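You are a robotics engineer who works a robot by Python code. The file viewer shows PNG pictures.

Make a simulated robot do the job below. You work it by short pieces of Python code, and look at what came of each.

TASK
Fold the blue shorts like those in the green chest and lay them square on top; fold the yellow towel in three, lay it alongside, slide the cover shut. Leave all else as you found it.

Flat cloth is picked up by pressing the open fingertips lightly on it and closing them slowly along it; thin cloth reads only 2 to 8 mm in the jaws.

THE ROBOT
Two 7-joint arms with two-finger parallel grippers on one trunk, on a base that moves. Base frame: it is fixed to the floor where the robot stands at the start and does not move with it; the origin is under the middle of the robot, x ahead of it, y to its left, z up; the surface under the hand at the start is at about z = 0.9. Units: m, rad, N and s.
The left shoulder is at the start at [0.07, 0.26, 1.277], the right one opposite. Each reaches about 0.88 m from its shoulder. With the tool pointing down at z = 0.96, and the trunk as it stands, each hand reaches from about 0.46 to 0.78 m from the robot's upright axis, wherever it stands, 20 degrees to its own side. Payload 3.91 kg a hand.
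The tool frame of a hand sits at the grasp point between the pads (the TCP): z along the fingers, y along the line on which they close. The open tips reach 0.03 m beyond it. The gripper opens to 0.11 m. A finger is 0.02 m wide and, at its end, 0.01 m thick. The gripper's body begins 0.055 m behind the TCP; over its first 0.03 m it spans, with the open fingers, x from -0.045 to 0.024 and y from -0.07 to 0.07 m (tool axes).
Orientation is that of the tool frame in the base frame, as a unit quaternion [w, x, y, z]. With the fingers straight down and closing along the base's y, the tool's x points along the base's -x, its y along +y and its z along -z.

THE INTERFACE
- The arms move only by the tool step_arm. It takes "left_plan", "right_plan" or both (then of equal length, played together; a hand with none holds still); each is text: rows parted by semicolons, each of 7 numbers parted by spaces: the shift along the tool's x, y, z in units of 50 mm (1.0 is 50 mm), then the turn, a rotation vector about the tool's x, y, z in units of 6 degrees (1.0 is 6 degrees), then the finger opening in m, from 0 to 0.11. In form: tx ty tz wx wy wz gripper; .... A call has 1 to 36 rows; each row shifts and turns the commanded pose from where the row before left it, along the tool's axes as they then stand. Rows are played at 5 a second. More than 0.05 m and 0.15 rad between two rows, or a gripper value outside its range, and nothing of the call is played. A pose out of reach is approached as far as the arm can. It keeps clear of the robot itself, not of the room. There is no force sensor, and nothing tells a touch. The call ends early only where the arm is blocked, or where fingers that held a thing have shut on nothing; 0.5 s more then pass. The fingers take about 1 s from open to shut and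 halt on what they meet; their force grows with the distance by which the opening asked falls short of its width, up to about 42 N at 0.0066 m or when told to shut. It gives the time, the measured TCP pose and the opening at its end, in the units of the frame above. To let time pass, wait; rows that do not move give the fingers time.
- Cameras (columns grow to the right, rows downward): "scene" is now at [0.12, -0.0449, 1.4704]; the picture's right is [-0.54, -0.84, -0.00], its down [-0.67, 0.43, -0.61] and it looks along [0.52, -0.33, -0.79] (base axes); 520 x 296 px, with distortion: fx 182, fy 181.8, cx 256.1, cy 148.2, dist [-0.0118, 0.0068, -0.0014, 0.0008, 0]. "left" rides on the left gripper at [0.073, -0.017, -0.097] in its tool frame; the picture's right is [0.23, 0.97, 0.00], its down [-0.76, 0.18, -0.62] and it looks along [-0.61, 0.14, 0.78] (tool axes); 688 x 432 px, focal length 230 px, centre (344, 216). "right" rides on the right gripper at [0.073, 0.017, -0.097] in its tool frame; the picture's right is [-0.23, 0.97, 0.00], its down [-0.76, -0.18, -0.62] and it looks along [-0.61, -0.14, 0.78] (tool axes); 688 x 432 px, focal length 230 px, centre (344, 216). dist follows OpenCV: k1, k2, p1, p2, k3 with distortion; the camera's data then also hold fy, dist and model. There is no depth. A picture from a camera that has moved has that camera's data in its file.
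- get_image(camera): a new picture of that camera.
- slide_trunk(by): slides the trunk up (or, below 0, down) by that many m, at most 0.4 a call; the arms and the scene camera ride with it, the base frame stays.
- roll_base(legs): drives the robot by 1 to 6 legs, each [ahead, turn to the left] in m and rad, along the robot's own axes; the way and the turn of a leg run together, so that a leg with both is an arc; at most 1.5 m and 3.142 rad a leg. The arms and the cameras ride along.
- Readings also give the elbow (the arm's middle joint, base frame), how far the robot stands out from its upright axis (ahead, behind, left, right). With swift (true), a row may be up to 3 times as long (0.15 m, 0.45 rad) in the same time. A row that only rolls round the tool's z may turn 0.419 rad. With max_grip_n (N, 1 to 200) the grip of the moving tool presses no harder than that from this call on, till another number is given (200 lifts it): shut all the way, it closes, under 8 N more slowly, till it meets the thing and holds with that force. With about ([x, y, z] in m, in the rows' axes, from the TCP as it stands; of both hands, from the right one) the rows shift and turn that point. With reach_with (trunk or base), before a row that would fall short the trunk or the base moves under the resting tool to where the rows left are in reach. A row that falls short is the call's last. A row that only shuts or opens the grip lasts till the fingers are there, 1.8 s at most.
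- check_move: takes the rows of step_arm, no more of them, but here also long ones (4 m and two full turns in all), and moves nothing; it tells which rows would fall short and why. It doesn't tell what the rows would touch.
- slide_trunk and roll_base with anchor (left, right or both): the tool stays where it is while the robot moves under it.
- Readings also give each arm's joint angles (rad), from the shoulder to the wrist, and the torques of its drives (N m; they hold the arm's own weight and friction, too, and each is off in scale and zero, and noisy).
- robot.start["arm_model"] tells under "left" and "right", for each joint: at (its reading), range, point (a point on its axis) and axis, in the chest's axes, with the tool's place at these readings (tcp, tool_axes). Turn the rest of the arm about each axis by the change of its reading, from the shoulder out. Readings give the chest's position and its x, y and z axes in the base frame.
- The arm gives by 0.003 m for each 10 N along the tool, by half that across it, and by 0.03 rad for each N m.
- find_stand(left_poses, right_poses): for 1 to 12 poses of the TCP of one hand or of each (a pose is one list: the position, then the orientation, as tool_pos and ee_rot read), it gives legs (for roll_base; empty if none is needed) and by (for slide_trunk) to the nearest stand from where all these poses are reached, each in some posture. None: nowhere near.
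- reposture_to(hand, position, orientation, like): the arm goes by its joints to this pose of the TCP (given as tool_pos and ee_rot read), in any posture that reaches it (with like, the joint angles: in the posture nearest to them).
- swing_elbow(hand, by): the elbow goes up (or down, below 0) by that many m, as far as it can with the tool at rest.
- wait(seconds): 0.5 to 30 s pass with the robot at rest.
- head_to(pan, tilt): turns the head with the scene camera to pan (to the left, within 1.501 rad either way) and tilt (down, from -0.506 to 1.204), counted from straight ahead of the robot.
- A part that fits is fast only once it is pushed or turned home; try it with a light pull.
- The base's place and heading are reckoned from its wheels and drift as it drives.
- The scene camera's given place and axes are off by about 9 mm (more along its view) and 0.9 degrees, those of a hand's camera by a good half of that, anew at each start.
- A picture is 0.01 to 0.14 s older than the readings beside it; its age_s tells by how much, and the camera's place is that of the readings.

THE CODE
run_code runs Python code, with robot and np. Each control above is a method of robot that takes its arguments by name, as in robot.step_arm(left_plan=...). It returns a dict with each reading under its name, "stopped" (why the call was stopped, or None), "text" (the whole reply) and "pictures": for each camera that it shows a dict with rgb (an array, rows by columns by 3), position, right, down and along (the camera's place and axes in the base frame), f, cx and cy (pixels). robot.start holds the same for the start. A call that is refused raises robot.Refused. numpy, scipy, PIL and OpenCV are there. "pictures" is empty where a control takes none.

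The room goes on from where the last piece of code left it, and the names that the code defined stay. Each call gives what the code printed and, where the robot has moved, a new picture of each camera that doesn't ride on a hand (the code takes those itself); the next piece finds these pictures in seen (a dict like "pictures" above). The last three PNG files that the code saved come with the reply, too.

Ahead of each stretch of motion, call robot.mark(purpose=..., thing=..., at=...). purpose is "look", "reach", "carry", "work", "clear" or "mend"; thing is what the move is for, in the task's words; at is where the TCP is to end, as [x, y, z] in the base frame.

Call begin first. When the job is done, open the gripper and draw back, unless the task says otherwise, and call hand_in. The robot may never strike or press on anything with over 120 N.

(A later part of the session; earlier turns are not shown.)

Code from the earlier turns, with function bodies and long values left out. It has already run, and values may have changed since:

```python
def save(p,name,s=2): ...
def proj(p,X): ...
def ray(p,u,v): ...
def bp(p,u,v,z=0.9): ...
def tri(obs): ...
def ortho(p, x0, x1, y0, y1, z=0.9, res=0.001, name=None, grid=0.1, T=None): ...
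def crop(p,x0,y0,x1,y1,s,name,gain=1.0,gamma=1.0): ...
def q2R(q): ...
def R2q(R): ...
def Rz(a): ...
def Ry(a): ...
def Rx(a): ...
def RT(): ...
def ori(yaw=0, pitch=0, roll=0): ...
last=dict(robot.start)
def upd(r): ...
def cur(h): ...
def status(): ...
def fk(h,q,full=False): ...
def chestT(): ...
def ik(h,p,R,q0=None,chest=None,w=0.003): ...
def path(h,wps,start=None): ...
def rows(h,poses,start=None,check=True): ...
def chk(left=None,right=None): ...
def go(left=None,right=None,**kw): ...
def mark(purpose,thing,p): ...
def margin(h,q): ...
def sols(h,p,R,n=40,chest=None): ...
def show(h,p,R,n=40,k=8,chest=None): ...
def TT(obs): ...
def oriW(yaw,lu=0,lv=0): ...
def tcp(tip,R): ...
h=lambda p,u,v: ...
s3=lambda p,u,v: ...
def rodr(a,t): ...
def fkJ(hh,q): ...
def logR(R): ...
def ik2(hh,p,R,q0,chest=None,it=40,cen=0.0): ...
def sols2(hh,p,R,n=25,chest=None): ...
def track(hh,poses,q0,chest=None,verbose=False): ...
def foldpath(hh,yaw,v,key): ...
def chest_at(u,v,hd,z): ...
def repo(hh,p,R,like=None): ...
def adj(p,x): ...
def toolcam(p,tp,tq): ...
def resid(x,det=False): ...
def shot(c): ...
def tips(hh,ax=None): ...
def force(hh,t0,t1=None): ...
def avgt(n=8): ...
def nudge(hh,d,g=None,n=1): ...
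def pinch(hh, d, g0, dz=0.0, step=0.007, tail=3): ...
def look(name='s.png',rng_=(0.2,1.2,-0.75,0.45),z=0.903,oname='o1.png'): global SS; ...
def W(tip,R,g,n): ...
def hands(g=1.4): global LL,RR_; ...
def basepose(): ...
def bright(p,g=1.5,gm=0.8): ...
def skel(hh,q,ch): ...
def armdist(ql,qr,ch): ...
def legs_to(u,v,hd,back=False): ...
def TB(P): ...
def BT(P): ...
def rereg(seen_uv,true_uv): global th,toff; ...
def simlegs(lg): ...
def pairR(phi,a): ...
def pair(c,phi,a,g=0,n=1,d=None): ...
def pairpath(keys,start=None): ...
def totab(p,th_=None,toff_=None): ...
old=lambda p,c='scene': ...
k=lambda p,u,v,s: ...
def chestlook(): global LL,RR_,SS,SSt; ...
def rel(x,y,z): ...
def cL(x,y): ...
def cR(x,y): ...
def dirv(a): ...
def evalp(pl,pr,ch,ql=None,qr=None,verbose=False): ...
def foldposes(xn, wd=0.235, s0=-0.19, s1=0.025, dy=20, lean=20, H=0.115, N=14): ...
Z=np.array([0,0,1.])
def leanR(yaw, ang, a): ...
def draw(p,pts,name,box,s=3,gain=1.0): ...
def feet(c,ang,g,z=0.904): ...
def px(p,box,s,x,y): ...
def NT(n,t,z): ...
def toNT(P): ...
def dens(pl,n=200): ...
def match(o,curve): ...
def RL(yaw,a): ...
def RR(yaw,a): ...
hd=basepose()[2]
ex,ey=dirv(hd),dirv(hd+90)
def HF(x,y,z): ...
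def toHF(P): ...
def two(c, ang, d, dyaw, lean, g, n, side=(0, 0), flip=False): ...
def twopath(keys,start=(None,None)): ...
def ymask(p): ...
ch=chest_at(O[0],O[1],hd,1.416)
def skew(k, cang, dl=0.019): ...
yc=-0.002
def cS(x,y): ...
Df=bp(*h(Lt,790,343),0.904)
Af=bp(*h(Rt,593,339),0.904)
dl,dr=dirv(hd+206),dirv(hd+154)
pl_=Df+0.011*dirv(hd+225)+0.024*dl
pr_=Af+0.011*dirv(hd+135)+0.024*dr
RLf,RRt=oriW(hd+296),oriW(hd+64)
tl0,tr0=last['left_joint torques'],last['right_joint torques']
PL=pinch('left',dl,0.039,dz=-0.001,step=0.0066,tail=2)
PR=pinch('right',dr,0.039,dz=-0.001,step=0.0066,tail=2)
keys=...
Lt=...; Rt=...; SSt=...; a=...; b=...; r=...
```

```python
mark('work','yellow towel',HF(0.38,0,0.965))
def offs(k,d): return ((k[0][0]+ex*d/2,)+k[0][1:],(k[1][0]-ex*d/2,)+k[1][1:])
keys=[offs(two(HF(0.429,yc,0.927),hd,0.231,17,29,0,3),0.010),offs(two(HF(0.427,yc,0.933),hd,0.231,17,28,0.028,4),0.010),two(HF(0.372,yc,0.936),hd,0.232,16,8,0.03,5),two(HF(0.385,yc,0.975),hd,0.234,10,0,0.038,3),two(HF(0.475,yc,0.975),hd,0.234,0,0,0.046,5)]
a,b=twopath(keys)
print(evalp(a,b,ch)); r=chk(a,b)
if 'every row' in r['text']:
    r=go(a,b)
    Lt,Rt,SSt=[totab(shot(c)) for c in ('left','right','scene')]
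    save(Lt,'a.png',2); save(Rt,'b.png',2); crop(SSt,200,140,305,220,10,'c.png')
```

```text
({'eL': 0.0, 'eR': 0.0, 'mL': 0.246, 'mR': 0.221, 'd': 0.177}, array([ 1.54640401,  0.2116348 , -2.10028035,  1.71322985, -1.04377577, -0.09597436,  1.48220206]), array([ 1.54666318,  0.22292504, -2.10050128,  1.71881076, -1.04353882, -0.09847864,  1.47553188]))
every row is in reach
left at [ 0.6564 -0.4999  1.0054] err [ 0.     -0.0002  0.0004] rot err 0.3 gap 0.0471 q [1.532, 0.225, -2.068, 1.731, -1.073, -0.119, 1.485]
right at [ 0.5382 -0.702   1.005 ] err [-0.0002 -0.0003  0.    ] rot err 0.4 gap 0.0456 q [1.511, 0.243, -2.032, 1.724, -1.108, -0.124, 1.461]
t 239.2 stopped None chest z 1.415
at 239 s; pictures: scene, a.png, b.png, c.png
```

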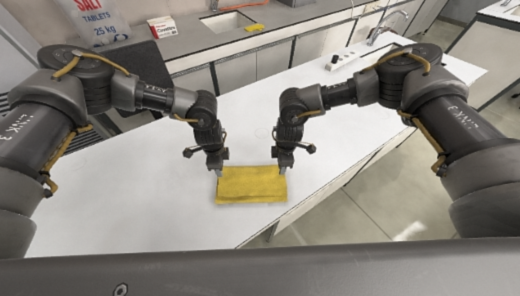

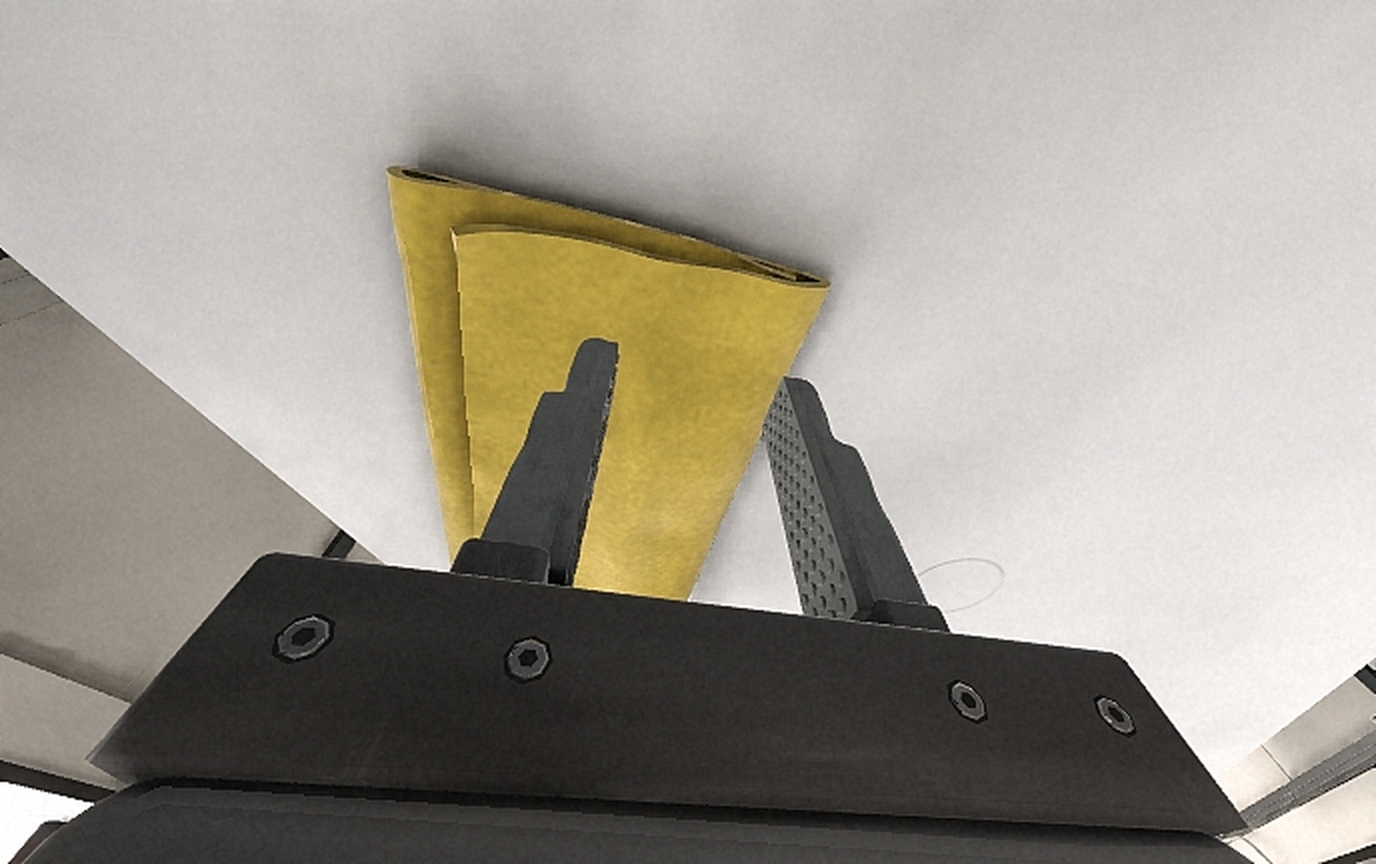

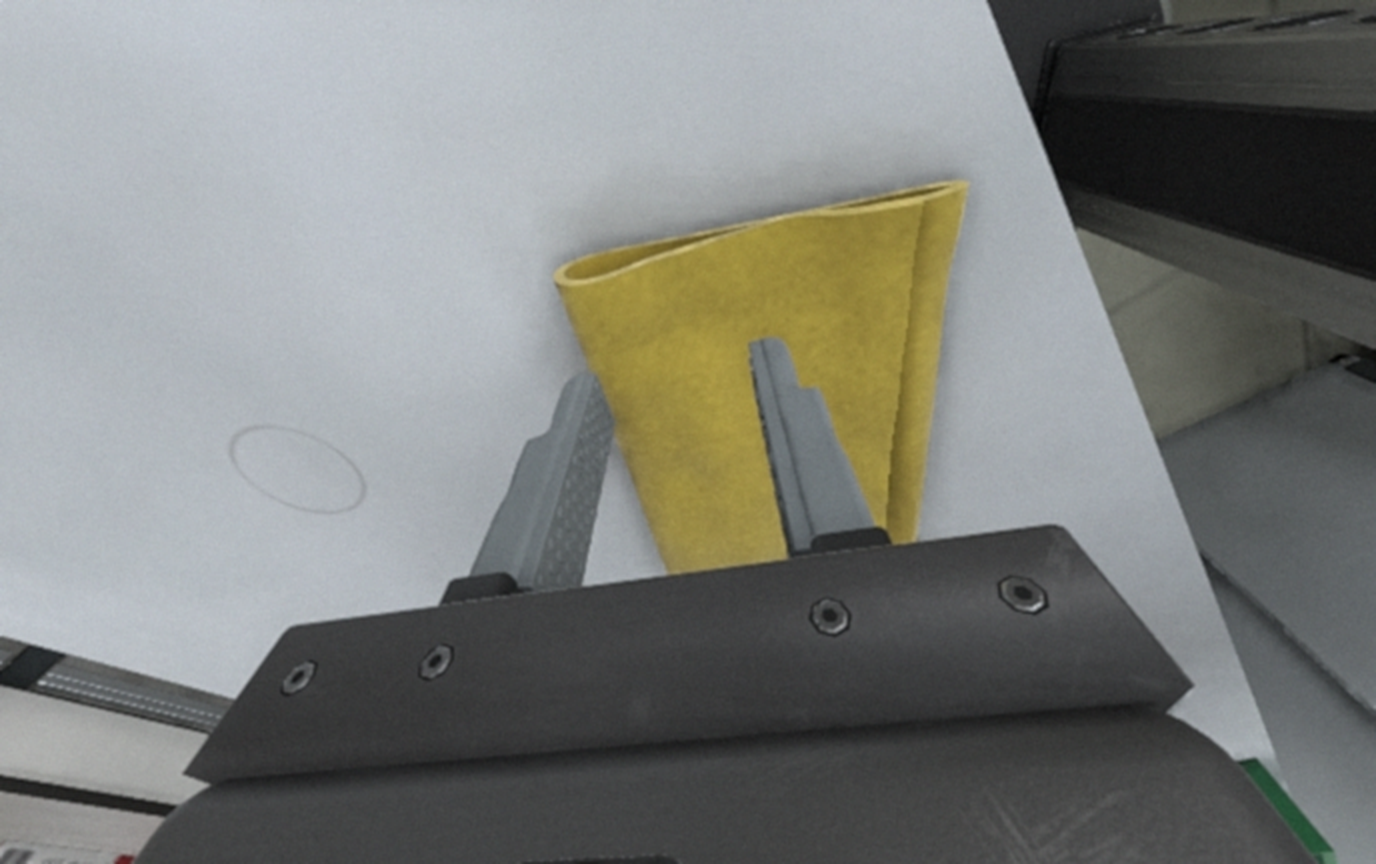

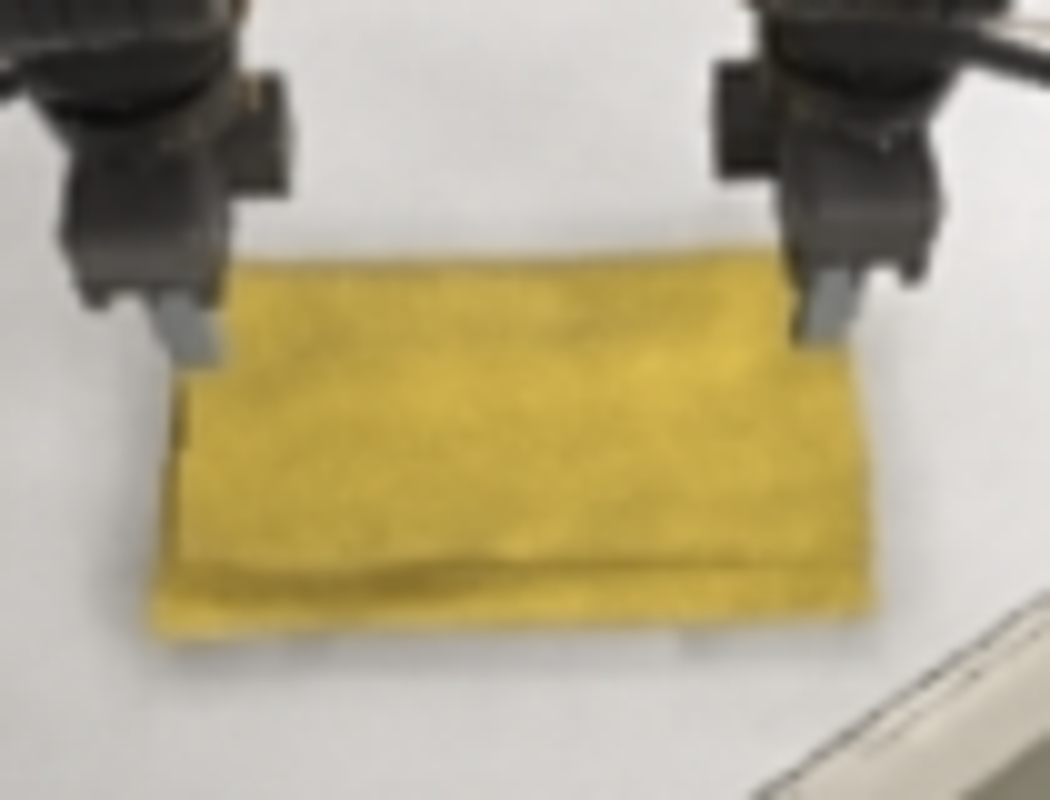

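```python
F2L,F2R=bp(*h(Lt,830,285),0.913),bp(*h(Rt,555,275),0.913); F1L,F1R=bp(*h(Lt,388,172),0.912),bp(*h(Rt,968,185),0.912)
print([toHF(x).round(4) for x in (F2L,F2R,F1L,F1R)]); print('top corners',toHF(bp(*h(Lt,453,232),0.924)).round(3),toHF(bp(*h(Rt,924,202),0.92)).round(3))
def place(c,leanL,leanR_,sideL,sideR,g,n,d=0.226):
    return two(c,90,d,0,leanL,g,n,side=(sideL,0))[0],two(c,90,d,0,leanR_,g,n,side=(0,sideR))[1]
qq=np.array([1.55,0.22,-2.08,1.72,-1.07,-0.1,1.48])
for st in [(0.09,0.15,22),(0.09,0.10,27),(0.10,0.0,35),(0.09,0.10,35),(0.09,0.05,30)]:
    ch2=chest_at(st[0],st[1],st[2],1.416); O2=np.array([st[0],st[1],0])
    k0=two(O2+0.5*dirv(st[2])+1.13*Z,st[2],0.226,0,0,0,1)
    keys=[place([0.595,0.28,1.09],-10,10,0,-8,0,12),place([0.595,0.28,1.0],-10,8,0,-10,0,4),place([0.595,0.35,0.928],-18,0,0,-12,0,6)]
    a,b=twopath(keys,(k0[0][:3],k0[1][:3])); o,ql,qr=evalp(a,b,ch2,qq,qq); print(st,o,ql.round(2),qr.round(2))
    a2=path('left',[W([0.6,0.5,1.12],oriW(270,20),0,8),W([0.81,0.55,1.026],oriW(270,40),0,10)],start=a[-1]); b2=path('right',[W(O2+0.45*dirv(st[2]-35)+1.13*Z,oriW(st[2]+120),0,18)],start=b[-1])
    o,ql,qr=evalp(a2,b2,ch2,ql,qr); print('   handle',o,ql.round(2))
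    a3=path('left',[W([0.465,0.55,1.026],oriW(270,15),0,14)],start=a2[-1]); o,ql,qr=evalp(a3,[b2[-1]]*len(a3),ch2,ql,qr); print('   pull',o,ql.round(2))
```

```text
[array([0.5256, 0.1356, 0.913 ]), array([ 0.5207, -0.143 ,  0.913 ]), array([0.3623, 0.1379, 0.912 ]), array([ 0.3646, -0.1403,  0.912 ])]
top corners [0.387 0.127 0.924] [ 0.383 -0.14   0.92 ]
(0.09, 0.15, 22) {'eL': 0.0, 'eR': 0.0, 'mL': 0.04, 'mR': 0.183, 'd': 0.181} [ 1.28  0.27 -1.88  1.61 -0.94 -0.1   2.46] [ 1.33 -0.22 -2.12  0.59 -1.04  0.06 -0.24]
   handle {'eL': 0.0, 'eR': 0.0, 'mL': 0.439, 'mR': 0.07, 'd': 0.183} [ 1.39  0.08 -1.97  0.66 -0.5  -0.01  0.34]
   pull {'eL': 0.0, 'eR': 0.0, 'mL': 0.421, 'mR': 0.071, 'd': 0.501} [ 1.55  0.67 -1.96  2.01 -1.04 -0.39  0.88]
(0.09, 0.1, 27) {'eL': 0.0, 'eR': 0.0, 'mL': 0.15, 'mR': 0.104, 'd': 0.168} [ 1.33  0.24 -1.95  1.51 -0.9   0.02  2.34] [ 1.31 -0.3  -2.31  0.39 -0.99  0.27 -0.17]
   handle {'eL': 0.012, 'eR': 0.0, 'mL': 0.04, 'mR': 0.07, 'd': 0.183} [ 1.41 -0.08 -2.53  0.43 -0.19  0.32  0.76]
   pull {'eL': 0.0, 'eR': 0.0, 'mL': 0.221, 'mR': 0.071, 'd': 0.481} [ 1.58  0.64 -1.99  1.86 -0.97 -0.27  0.68]
(0.1, 0.0, 35) {'eL': 0.0, 'eR': 0.026, 'mL': 0.297, 'mR': 0.04, 'd': 0.162} [ 1.38  0.19 -2.03  1.27 -0.89  0.24  2.09] [ 1.36 -0.28 -2.53  0.47 -0.85  0.44  0.17]
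   handle {'eL': 0.072, 'eR': 0.004, 'mL': 0.04, 'mR': 0.04, 'd': 0.161} [ 1.46 -0.06 -2.53  0.51 -0.09  0.33  0.74]
   pull {'eL': 0.055, 'eR': 0.0, 'mL': 0.04, 'mR': 0.071, 'd': 0.47} [ 1.56  0.58 -1.96  1.51 -0.93 -0.07  0.32]
(0.09, 0.1, 35) {'eL': 0.0, 'eR': 0.0, 'mL': 0.267, 'mR': 0.312, 'd': 0.191} [ 1.34  0.05 -1.97  1.33 -0.92  0.11  2.26] [ 1.38  0.03 -2.09  0.85 -1.04 -0.03 -0.04]
   handle {'eL': 0.048, 'eR': 0.0, 'mL': 0.04, 'mR': 0.07, 'd': 0.181} [ 1.44 -0.2  -2.53  0.47 -0.17  0.3   0.8 ]
   pull {'eL': 0.031, 'eR': 0.0, 'mL': 0.04, 'mR': 0.071, 'd': 0.389} [ 1.47  0.48 -1.78  1.68 -1.1  -0.26  0.55]
(0.09, 0.05, 30) {'eL': 0.0, 'eR': 0.017, 'mL': 0.282, 'mR': 0.04, 'd': 0.164} [ 1.36  0.24 -1.99  1.41 -0.88  0.12  2.23] [ 1.35 -0.31 -2.53  0.48 -0.85  0.42  0.1 ]
   handle {'eL': 0.041, 'eR': 0.0, 'mL': 0.04, 'mR': 0.07, 'd': 0.161} [ 1.44 -0.05 -2.53  0.47 -0.14  0.33  0.76]
   pull {'eL': 0.024, 'eR': 0.0, 'mL': 0.04, 'mR': 0.071, 'd': 0.462} [ 1.53  0.65 -1.9   1.7  -0.99 -0.2   0.48]
at 239 s; pictures: none, as the robot has not moved
```

```python
for st in [(0.085,0.17,30),(0.08,0.20,28),(0.085,0.17,34)]:
    ch2=chest_at(st[0],st[1],st[2],1.416); O2=np.array([st[0],st[1],0])
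    k0=two(O2+0.5*dirv(st[2])+1.13*Z,st[2],0.226,0,0,0,1)
    keys=[place([0.595,0.28,1.09],-10,10,0,-8,0,12),place([0.595,0.28,1.0],-10,8,0,-8,0,4),place([0.595,0.35,0.928],-18,0,0,-6,0,6)]
    a,b=twopath(keys,(k0[0][:3],k0[1][:3])); o,ql,qr=evalp(a,b,ch2,qq,qq); print(st,o,ql.round(2),qr.round(2))
    a2=path('left',[W([0.6,0.5,1.12],oriW(270,20),0,8),W([0.81,0.55,1.026],oriW(270,40),0,10)],start=a[-1]); b2=path('right',[W(O2+0.45*dirv(st[2]-35)+1.13*Z,oriW(st[2]+120),0,18)],start=b[-1])
    o,ql,qr=evalp(a2,b2,ch2,ql,qr); print('   handle',o,ql.round(2))
gL,gR=HF(0.476,0.110,0.9075),HF(0.474,-0.116,0.9075)
RLf,RRt=oriW(hd+270),oriW(hd+90)
mark('reach','yellow towel',tcp((gL+gR)/2,RLf))
tl0,tr0=last['left_joint torques'],last['right_joint torques']
PL=path('left',[W(gL+[0,0,0.02],RLf,0.052,3),W(gL,RLf,0.052,4)]); PR=path('right',[W(gR+[0,0,0.02],RRt,0.052,3),W(gR,RRt,0.052,4)])
r=go(PL,PR); print(force('left',tl0),force('right',tr0))
Lt,Rt=[totab(shot(c)) for c in ('left','right')]
draw(Lt,[],'a.png',(130,40,560,300),3); draw(Rt,[],'b.png',(130,40,560,300),3,1.3)
```

```text
(0.085, 0.17, 30) {'eL': 0.0, 'eR': 0.0, 'mL': 0.119, 'mR': 0.313, 'd': 0.191} [ 1.29  0.04 -1.9   1.43 -0.96 -0.02  2.4 ] [ 1.39  0.09 -2.08  0.93 -1.03  0.05 -0.12]
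   handle {'eL': 0.019, 'eR': 0.0, 'mL': 0.04, 'mR': 0.07, 'd': 0.189} [ 1.44 -0.21 -2.53  0.52 -0.24  0.21  0.83]
(0.08, 0.2, 28) {'eL': 0.0, 'eR': 0.0, 'mL': 0.079, 'mR': 0.314, 'd': 0.189} [ 1.27  0.02 -1.87  1.43 -0.98 -0.07  2.45] [ 1.4   0.13 -2.07  0.98 -1.02  0.03 -0.14]
   handle {'eL': 0.004, 'eR': 0.0, 'mL': 0.04, 'mR': 0.07, 'd': 0.186} [ 1.29 -0.34 -2.53  0.12 -0.33  0.4   0.73]
(0.085, 0.17, 34) {'eL': 0.0, 'eR': 0.0, 'mL': 0.142, 'mR': 0.313, 'd': 0.194} [ 1.29 -0.05 -1.91  1.34 -0.97  0.02  2.35] [ 1.41  0.22 -2.06  1.07 -1.02 -0.01 -0.06]
   handle {'eL': 0.037, 'eR': 0.0, 'mL': 0.04, 'mR': 0.07, 'd': 0.186} [ 1.43 -0.27 -2.53  0.47 -0.24  0.25  0.83]
left at [ 0.6545 -0.504   0.9399] err [-0.0002  0.0005  0.0024] rot err 0.2 gap 0.0519 q [1.398, 0.183, -2.107, 1.56, -1.004, -0.162, 1.374]
right at [ 0.5399 -0.6979  0.9405] err [0.0008 0.0008 0.003 ] rot err 0.4 gap 0.0519 q [1.379, 0.204, -2.07, 1.573, -1.031, -0.194, 1.367]
t 241.1 stopped None chest z 1.4152
[ 0.1  0.9 10.8] [-0.8 -1.8  9.3]
at 241 s; pictures: scene, a.png, b.png
```

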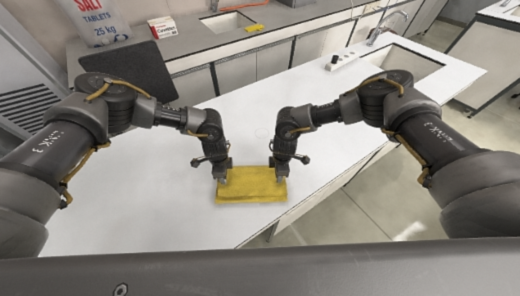

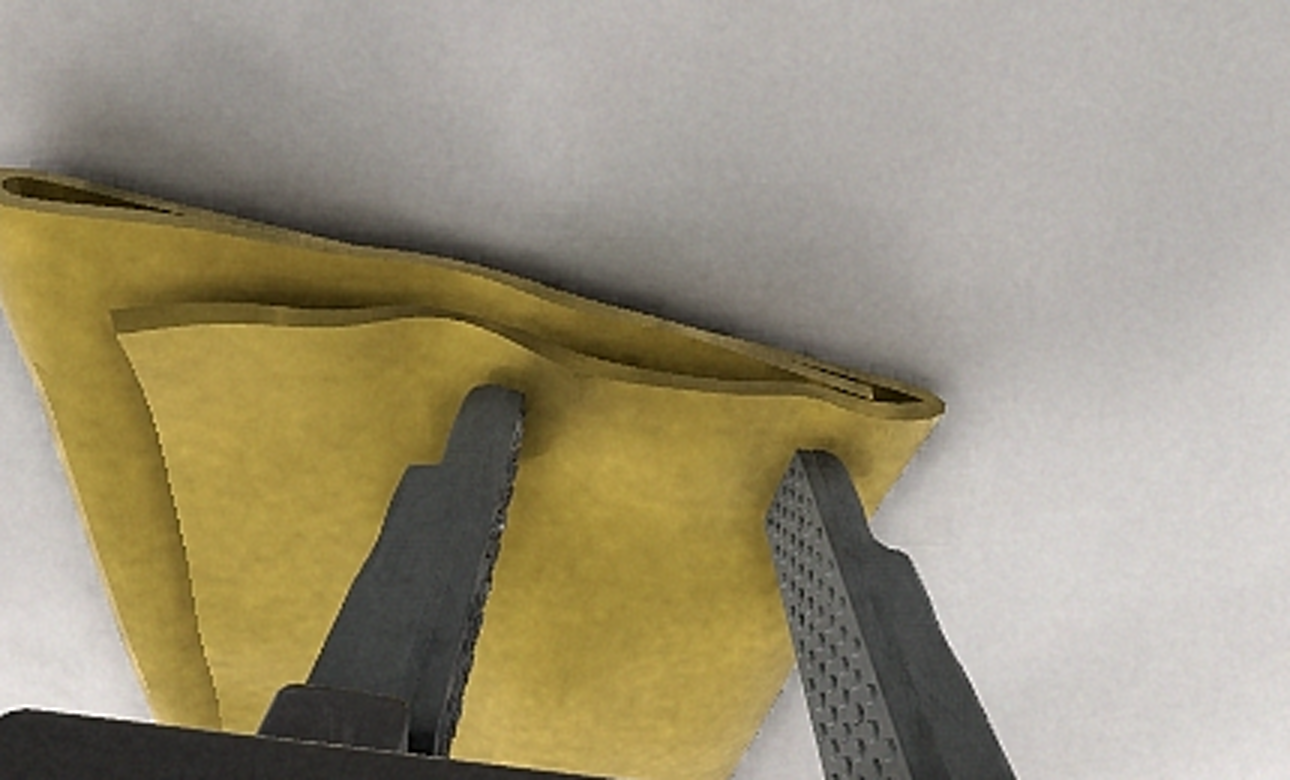

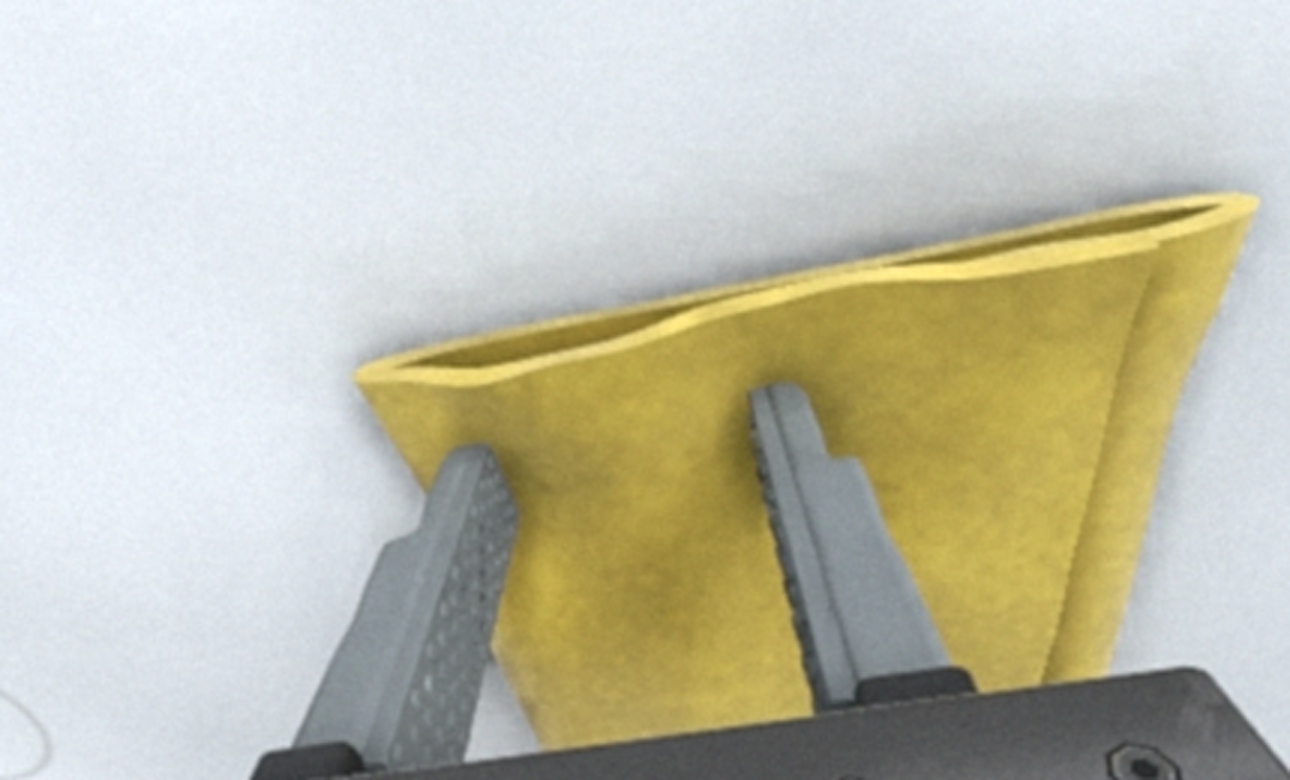

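```python
PL=pinch('left',-ex*0.85,0.052,dz=0.0,step=0.0065,tail=2); PR=pinch('right',-ex*0.85,0.052,dz=0.0,step=0.0065,tail=2)
r=go(PL,PR)
Lt,Rt=[totab(shot(c)) for c in ('left','right')]
draw(Lt,[],'a.png',(130,40,560,300),3); draw(Rt,[],'b.png',(130,40,560,300),3,1.3)
```

```text
left at [ 0.6373 -0.4951  0.9401] err [ 0.0004 -0.0014  0.0002] rot err 0.3 gap 0.0099 q [1.4, 0.188, -2.126, 1.637, -0.99, -0.206, 1.435]
right at [ 0.5236 -0.6875  0.9408] err [0.0013 0.0002 0.0003] rot err 0.3 gap 0.0099 q [1.377, 0.211, -2.084, 1.644, -1.028, -0.229, 1.424]
t 243.4 stopped None chest z 1.4163
at 243 s; pictures: scene, a.png, b.png
```

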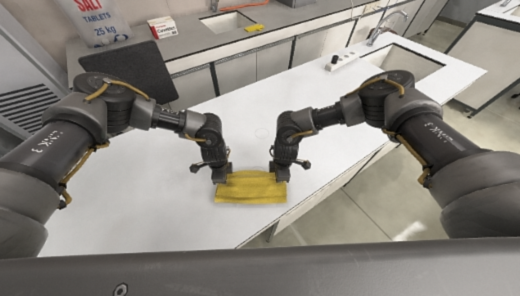

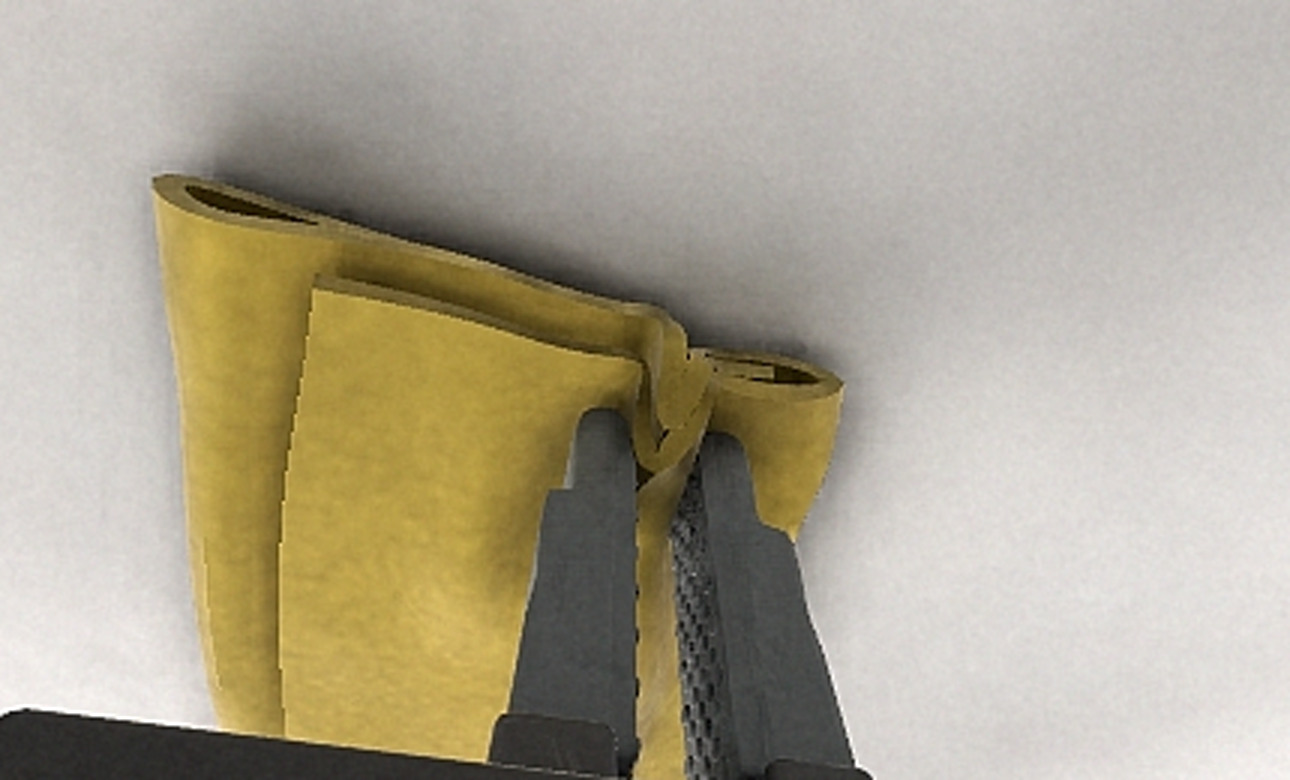

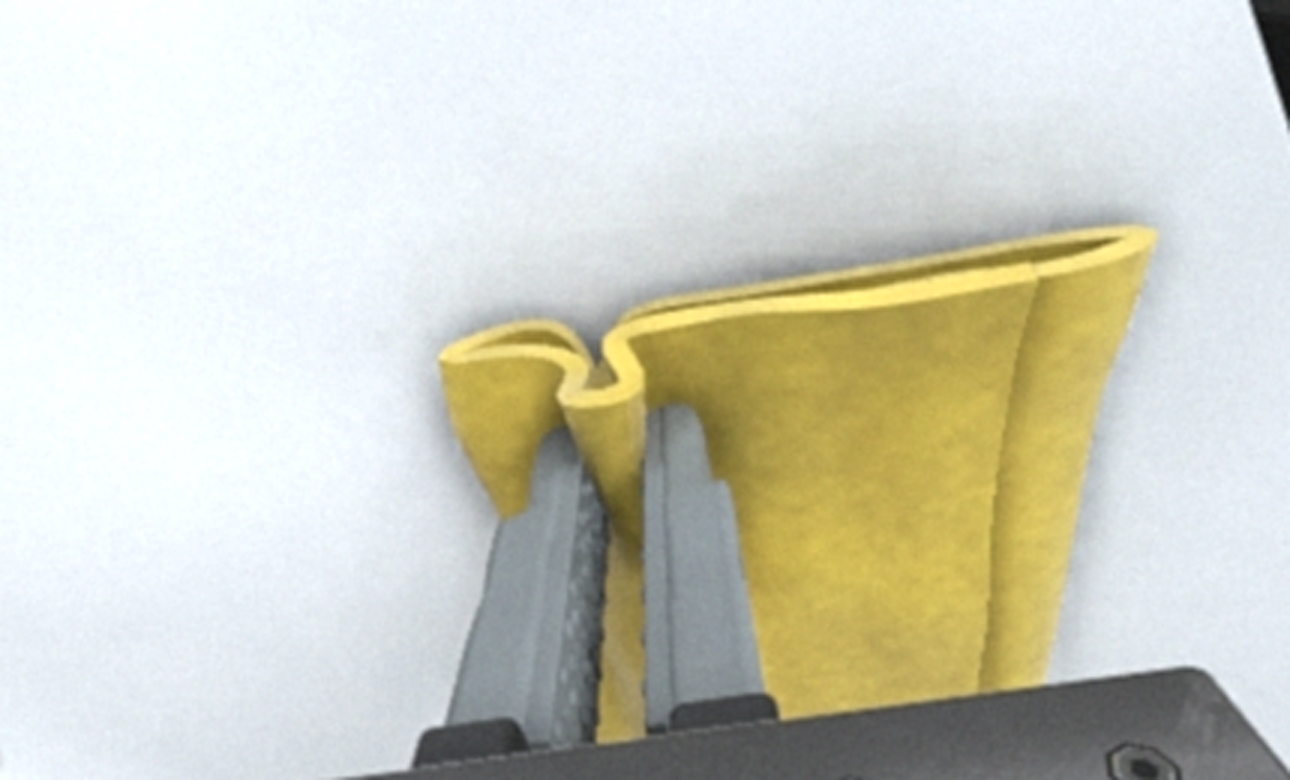

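```python
mark('carry','yellow towel',[0.595,0.35,0.96])
keys=[two(HF(0.435,-0.003,0.99),hd,0.226,0,0,0,4),two(HF(0.46,-0.003,1.16),hd,0.226,0,0,0,6)]
a,b=twopath(keys); r=go(a,b)
Lt,Rt,SSt=[totab(shot(c)) for c in ('left','right','scene')]
draw(Lt,[],'a.png',(130,40,560,300),3); draw(Rt,[],'b.png',(130,40,560,300),3,1.3); crop(SSt,170,70,330,200,6,'c.png')
def place(c,leanL,leanR_,sideL,sideR,g,n,d=0.226,dyL=0):
    return two(c,90,d,dyL,leanL,g,n,side=(sideL,0))[0],two(c,90,d,0,leanR_,g,n,side=(0,sideR))[1]
for st in [(0.088,0.17,23),(0.088,0.15,24),(0.088,0.19,24)]:
    ch2=chest_at(st[0],st[1],st[2],1.416); O2=np.array([st[0],st[1],0])
    k0=two(O2+0.46*dirv(st[2])+1.16*Z,st[2],0.226,0,0,0,1)
    keys=[place([0.595,0.28,1.09],-10,10,0,-8,0,12,dyL=12),place([0.595,0.28,1.0],-10,8,0,-8,0,4,dyL=6),place([0.595,0.35,0.928],-18,0,0,-8,0,6)]
    a,b=twopath(keys,(k0[0][:3],k0[1][:3])); o,ql,qr=evalp(a,b,ch2); print(st,o,ql.round(2),qr.round(2))
    a2=path('left',[W([0.6,0.5,1.12],oriW(270,20),0,8),W([0.81,0.55,1.026],oriW(270,40),0,10)],start=a[-1]); b2=path('right',[W(O2+0.45*dirv(st[2]-35)+1.13*Z,oriW(st[2]+120),0,18)],start=b[-1])
    o,ql,qr=evalp(a2,b2,ch2,ql,qr); print('   handle',o,ql.round(2))
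lg=[[-0.12,2.125],[0.58,0],[0,-1.18]]; simlegs(lg)
```

```text
left at [ 0.6398 -0.4958  1.1881] err [-0.0011  0.0006 -0.0019] rot err 0.2 gap 0.0099 q [1.922, 0.271, -1.939, 2.0, -1.185, 0.201, 1.705]
right at [ 0.5245 -0.6923  1.1866] err [-0.0025 -0.0007 -0.0034] rot err 0.2 gap 0.0096 q [1.901, 0.291, -1.911, 2.011, -1.216, 0.183, 1.7]
t 245.9 stopped None chest z 1.4153
(0.088, 0.17, 23) {'eL': 0.0, 'eR': 0.0, 'mL': 0.184, 'mR': 0.274, 'd': 0.185} [ 1.28  0.2  -1.89  1.58 -0.93 -0.1   2.49] [ 1.36 -0.13 -2.12  0.69 -1.03  0.11 -0.23]
   handle {'eL': 0.0, 'eR': 0.0, 'mL': 0.421, 'mR': 0.07, 'd': 0.191} [ 1.39  0.02 -1.99  0.62 -0.51 -0.01  0.36]
(0.088, 0.15, 24) {'eL': 0.0, 'eR': 0.0, 'mL': 0.223, 'mR': 0.216, 'd': 0.185} [ 1.3   0.22 -1.91  1.57 -0.92 -0.07  2.45] [ 1.34 -0.19 -2.15  0.57 -1.03  0.17 -0.24]
   handle {'eL': 0.0, 'eR': 0.0, 'mL': 0.382, 'mR': 0.07, 'd': 0.192} [ 1.37 -0.02 -2.    0.5  -0.5   0.08  0.32]
(0.088, 0.19, 24) {'eL': 0.0, 'eR': 0.0, 'mL': 0.178, 'mR': 0.316, 'd': 0.186} [ 1.27  0.14 -1.88  1.56 -0.95 -0.11  2.51] [ 1.38 -0.01 -2.08  0.87 -1.03  0.03 -0.17]
   handle {'eL': 0.0, 'eR': 0.0, 'mL': 0.364, 'mR': 0.07, 'd': 0.188} [ 1.39 -0.04 -2.    0.6  -0.51 -0.02  0.38]
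  -> 0.103 -0.41 91.5 min leg dist 0.513
  -> 0.088 0.17 91.5 min leg dist 0.350
  -> 0.088 0.17 23.9 min leg dist 0.362
at 248 s; pictures: scene, a.png, b.png, c.png
```

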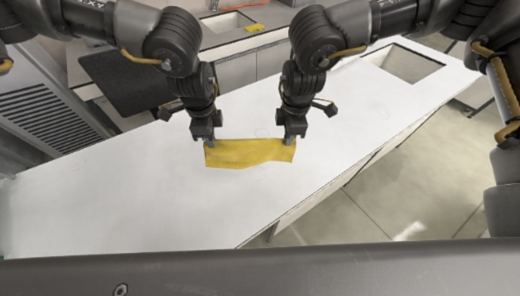

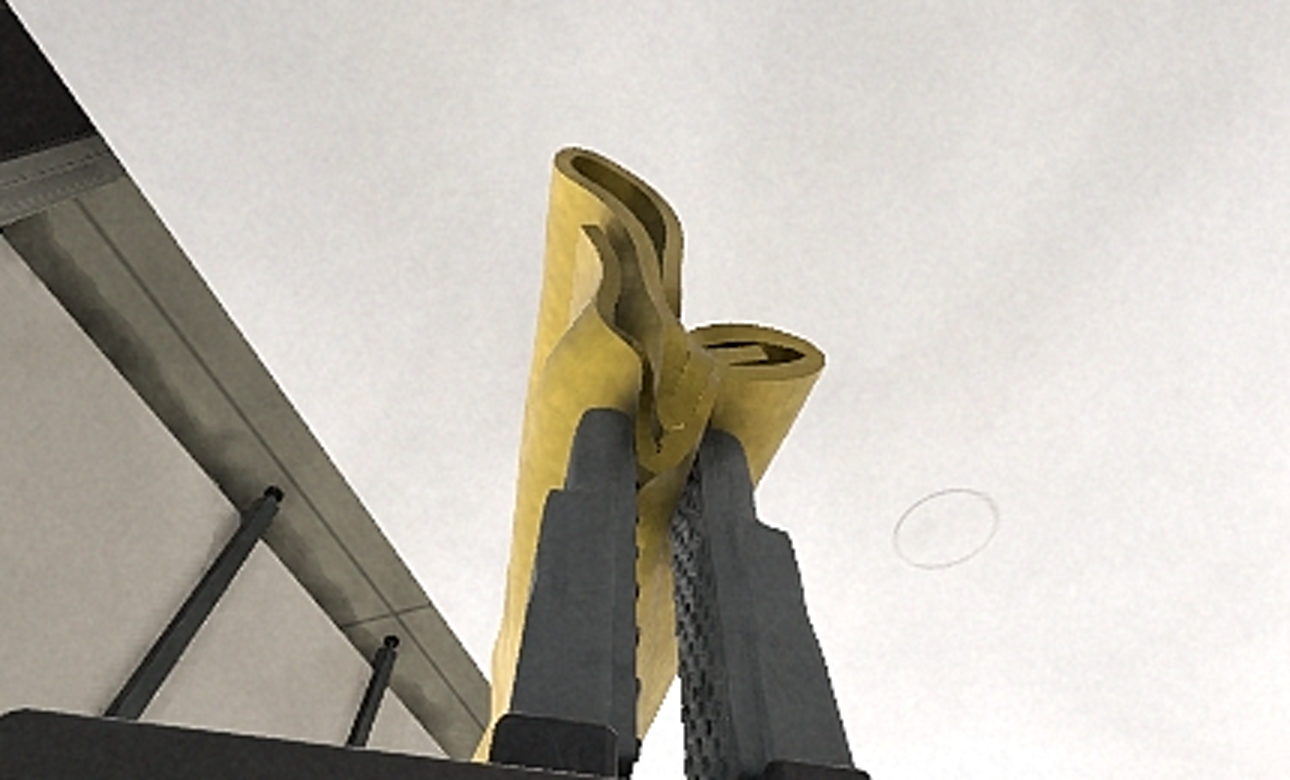

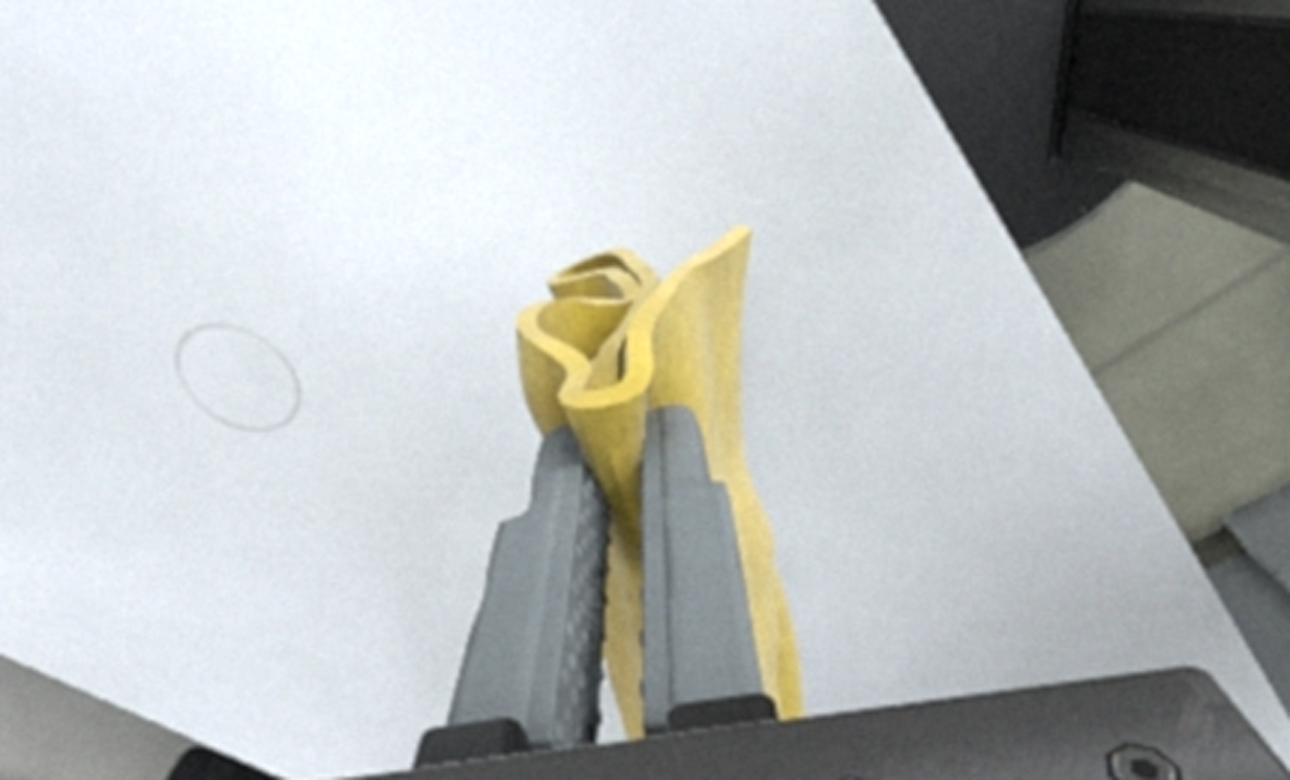

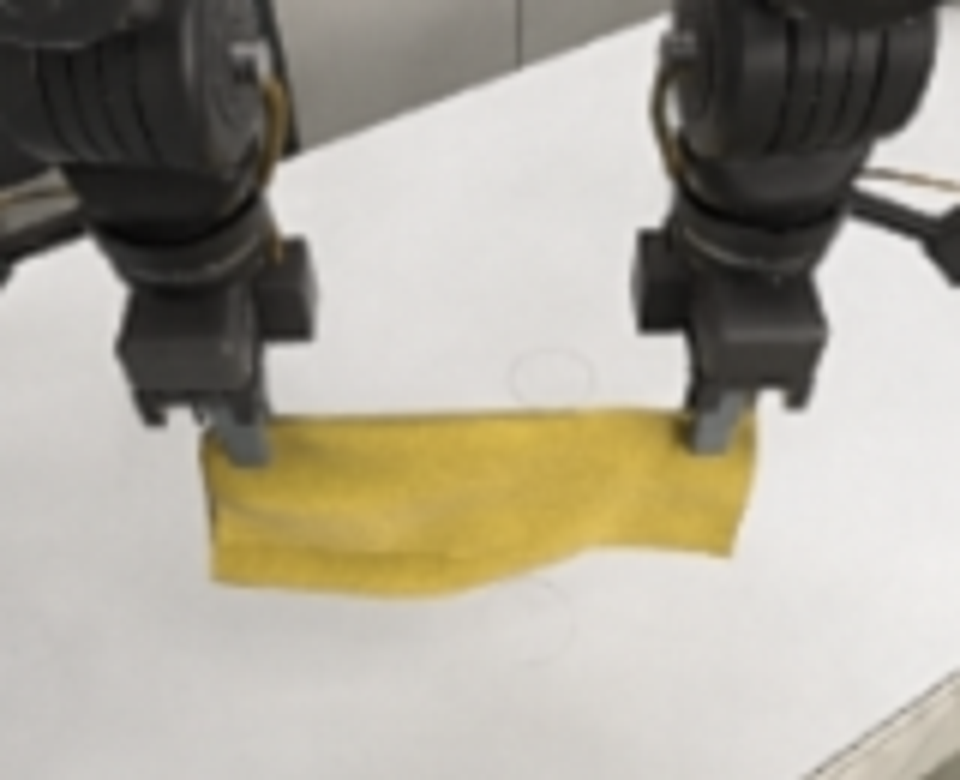

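```python
ims=[totab(shot('right')) for _ in range(4)]
Rt=ims[0]; Rt['rgb']=np.mean([i['rgb'].astype(float) for i in ims],axis=0).astype(np.uint8)
crop(Rt,285,100,405,200,10,'b.png',1.3)
Lt,SSt=[totab(shot(c)) for c in ('left','scene')]
crop(Lt,285,75,425,205,8,'a.png',1.2); crop(SSt,195,125,305,180,10,'c.png')
```

```text
at 249 s; pictures: b.png, a.png, c.png
```

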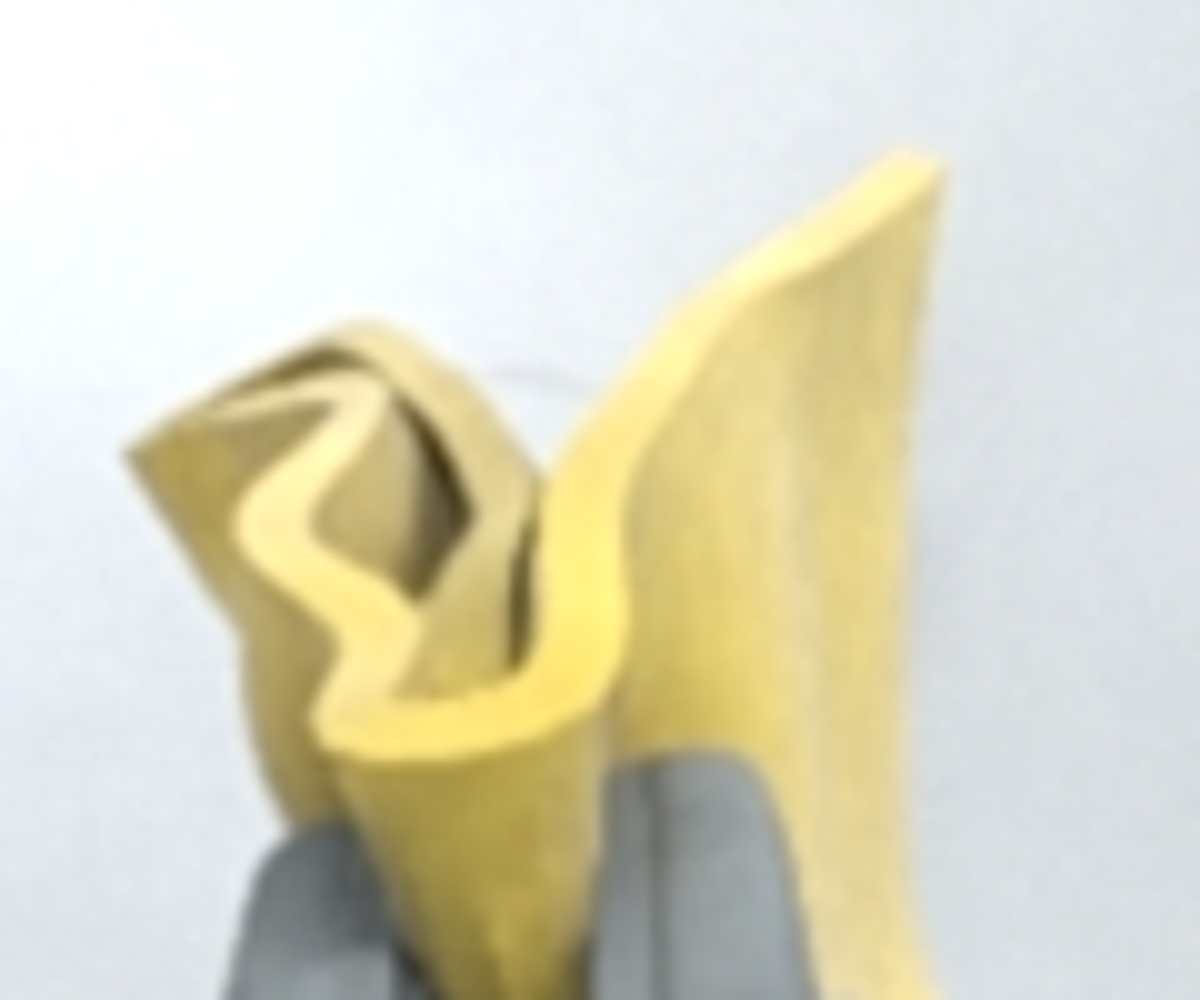

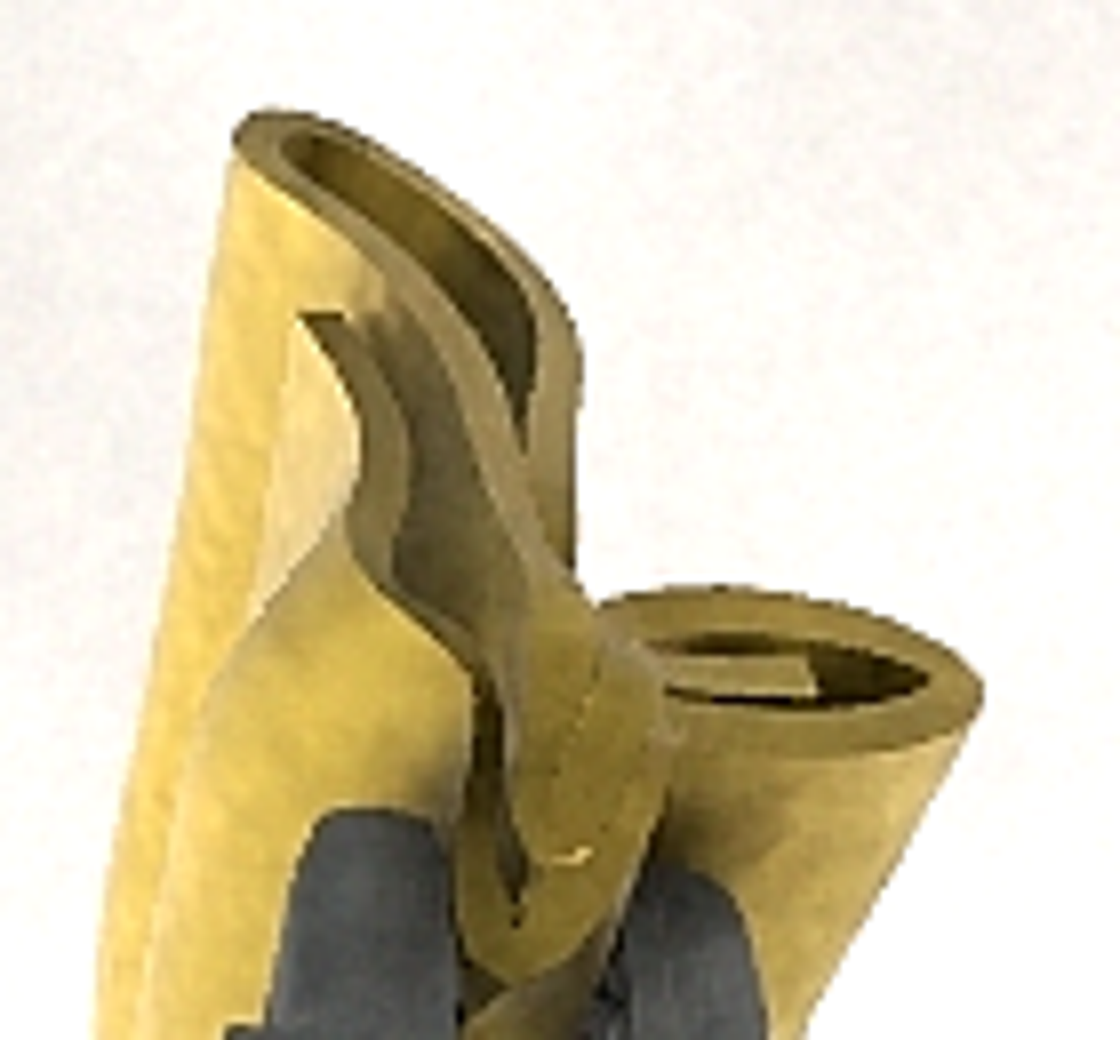

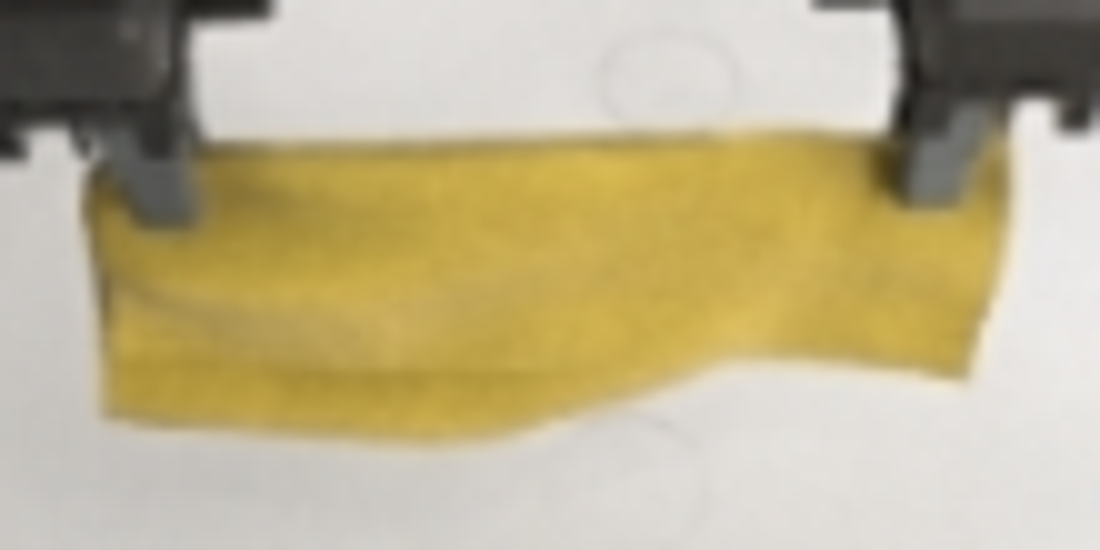

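```python
lg=[[-0.12,2.125],[0.59,0],[0,-1.18]]
r=upd(robot.roll_base(legs=lg)); print(r['stopped'],basepose(),r['left_finger_gap'],r['right_finger_gap'])
Lt,Rt,SSt=[totab(shot(c)) for c in ('left','right','scene')]
save(Lt,'a.png',2); save(Rt,'b.png',2); crop(SSt,60,40,380,260,4,'c.png')
```

```text
stopped in leg 2: the robot was blocked (the scanner: something stands in the base's way); the commanded pose is now the measured one (np.float64(0.1572), np.float64(0.0016), np.float64(82.74)) 0.0087 0.0078
at 261 s; pictures: scene, a.png, b.png, c.png
```

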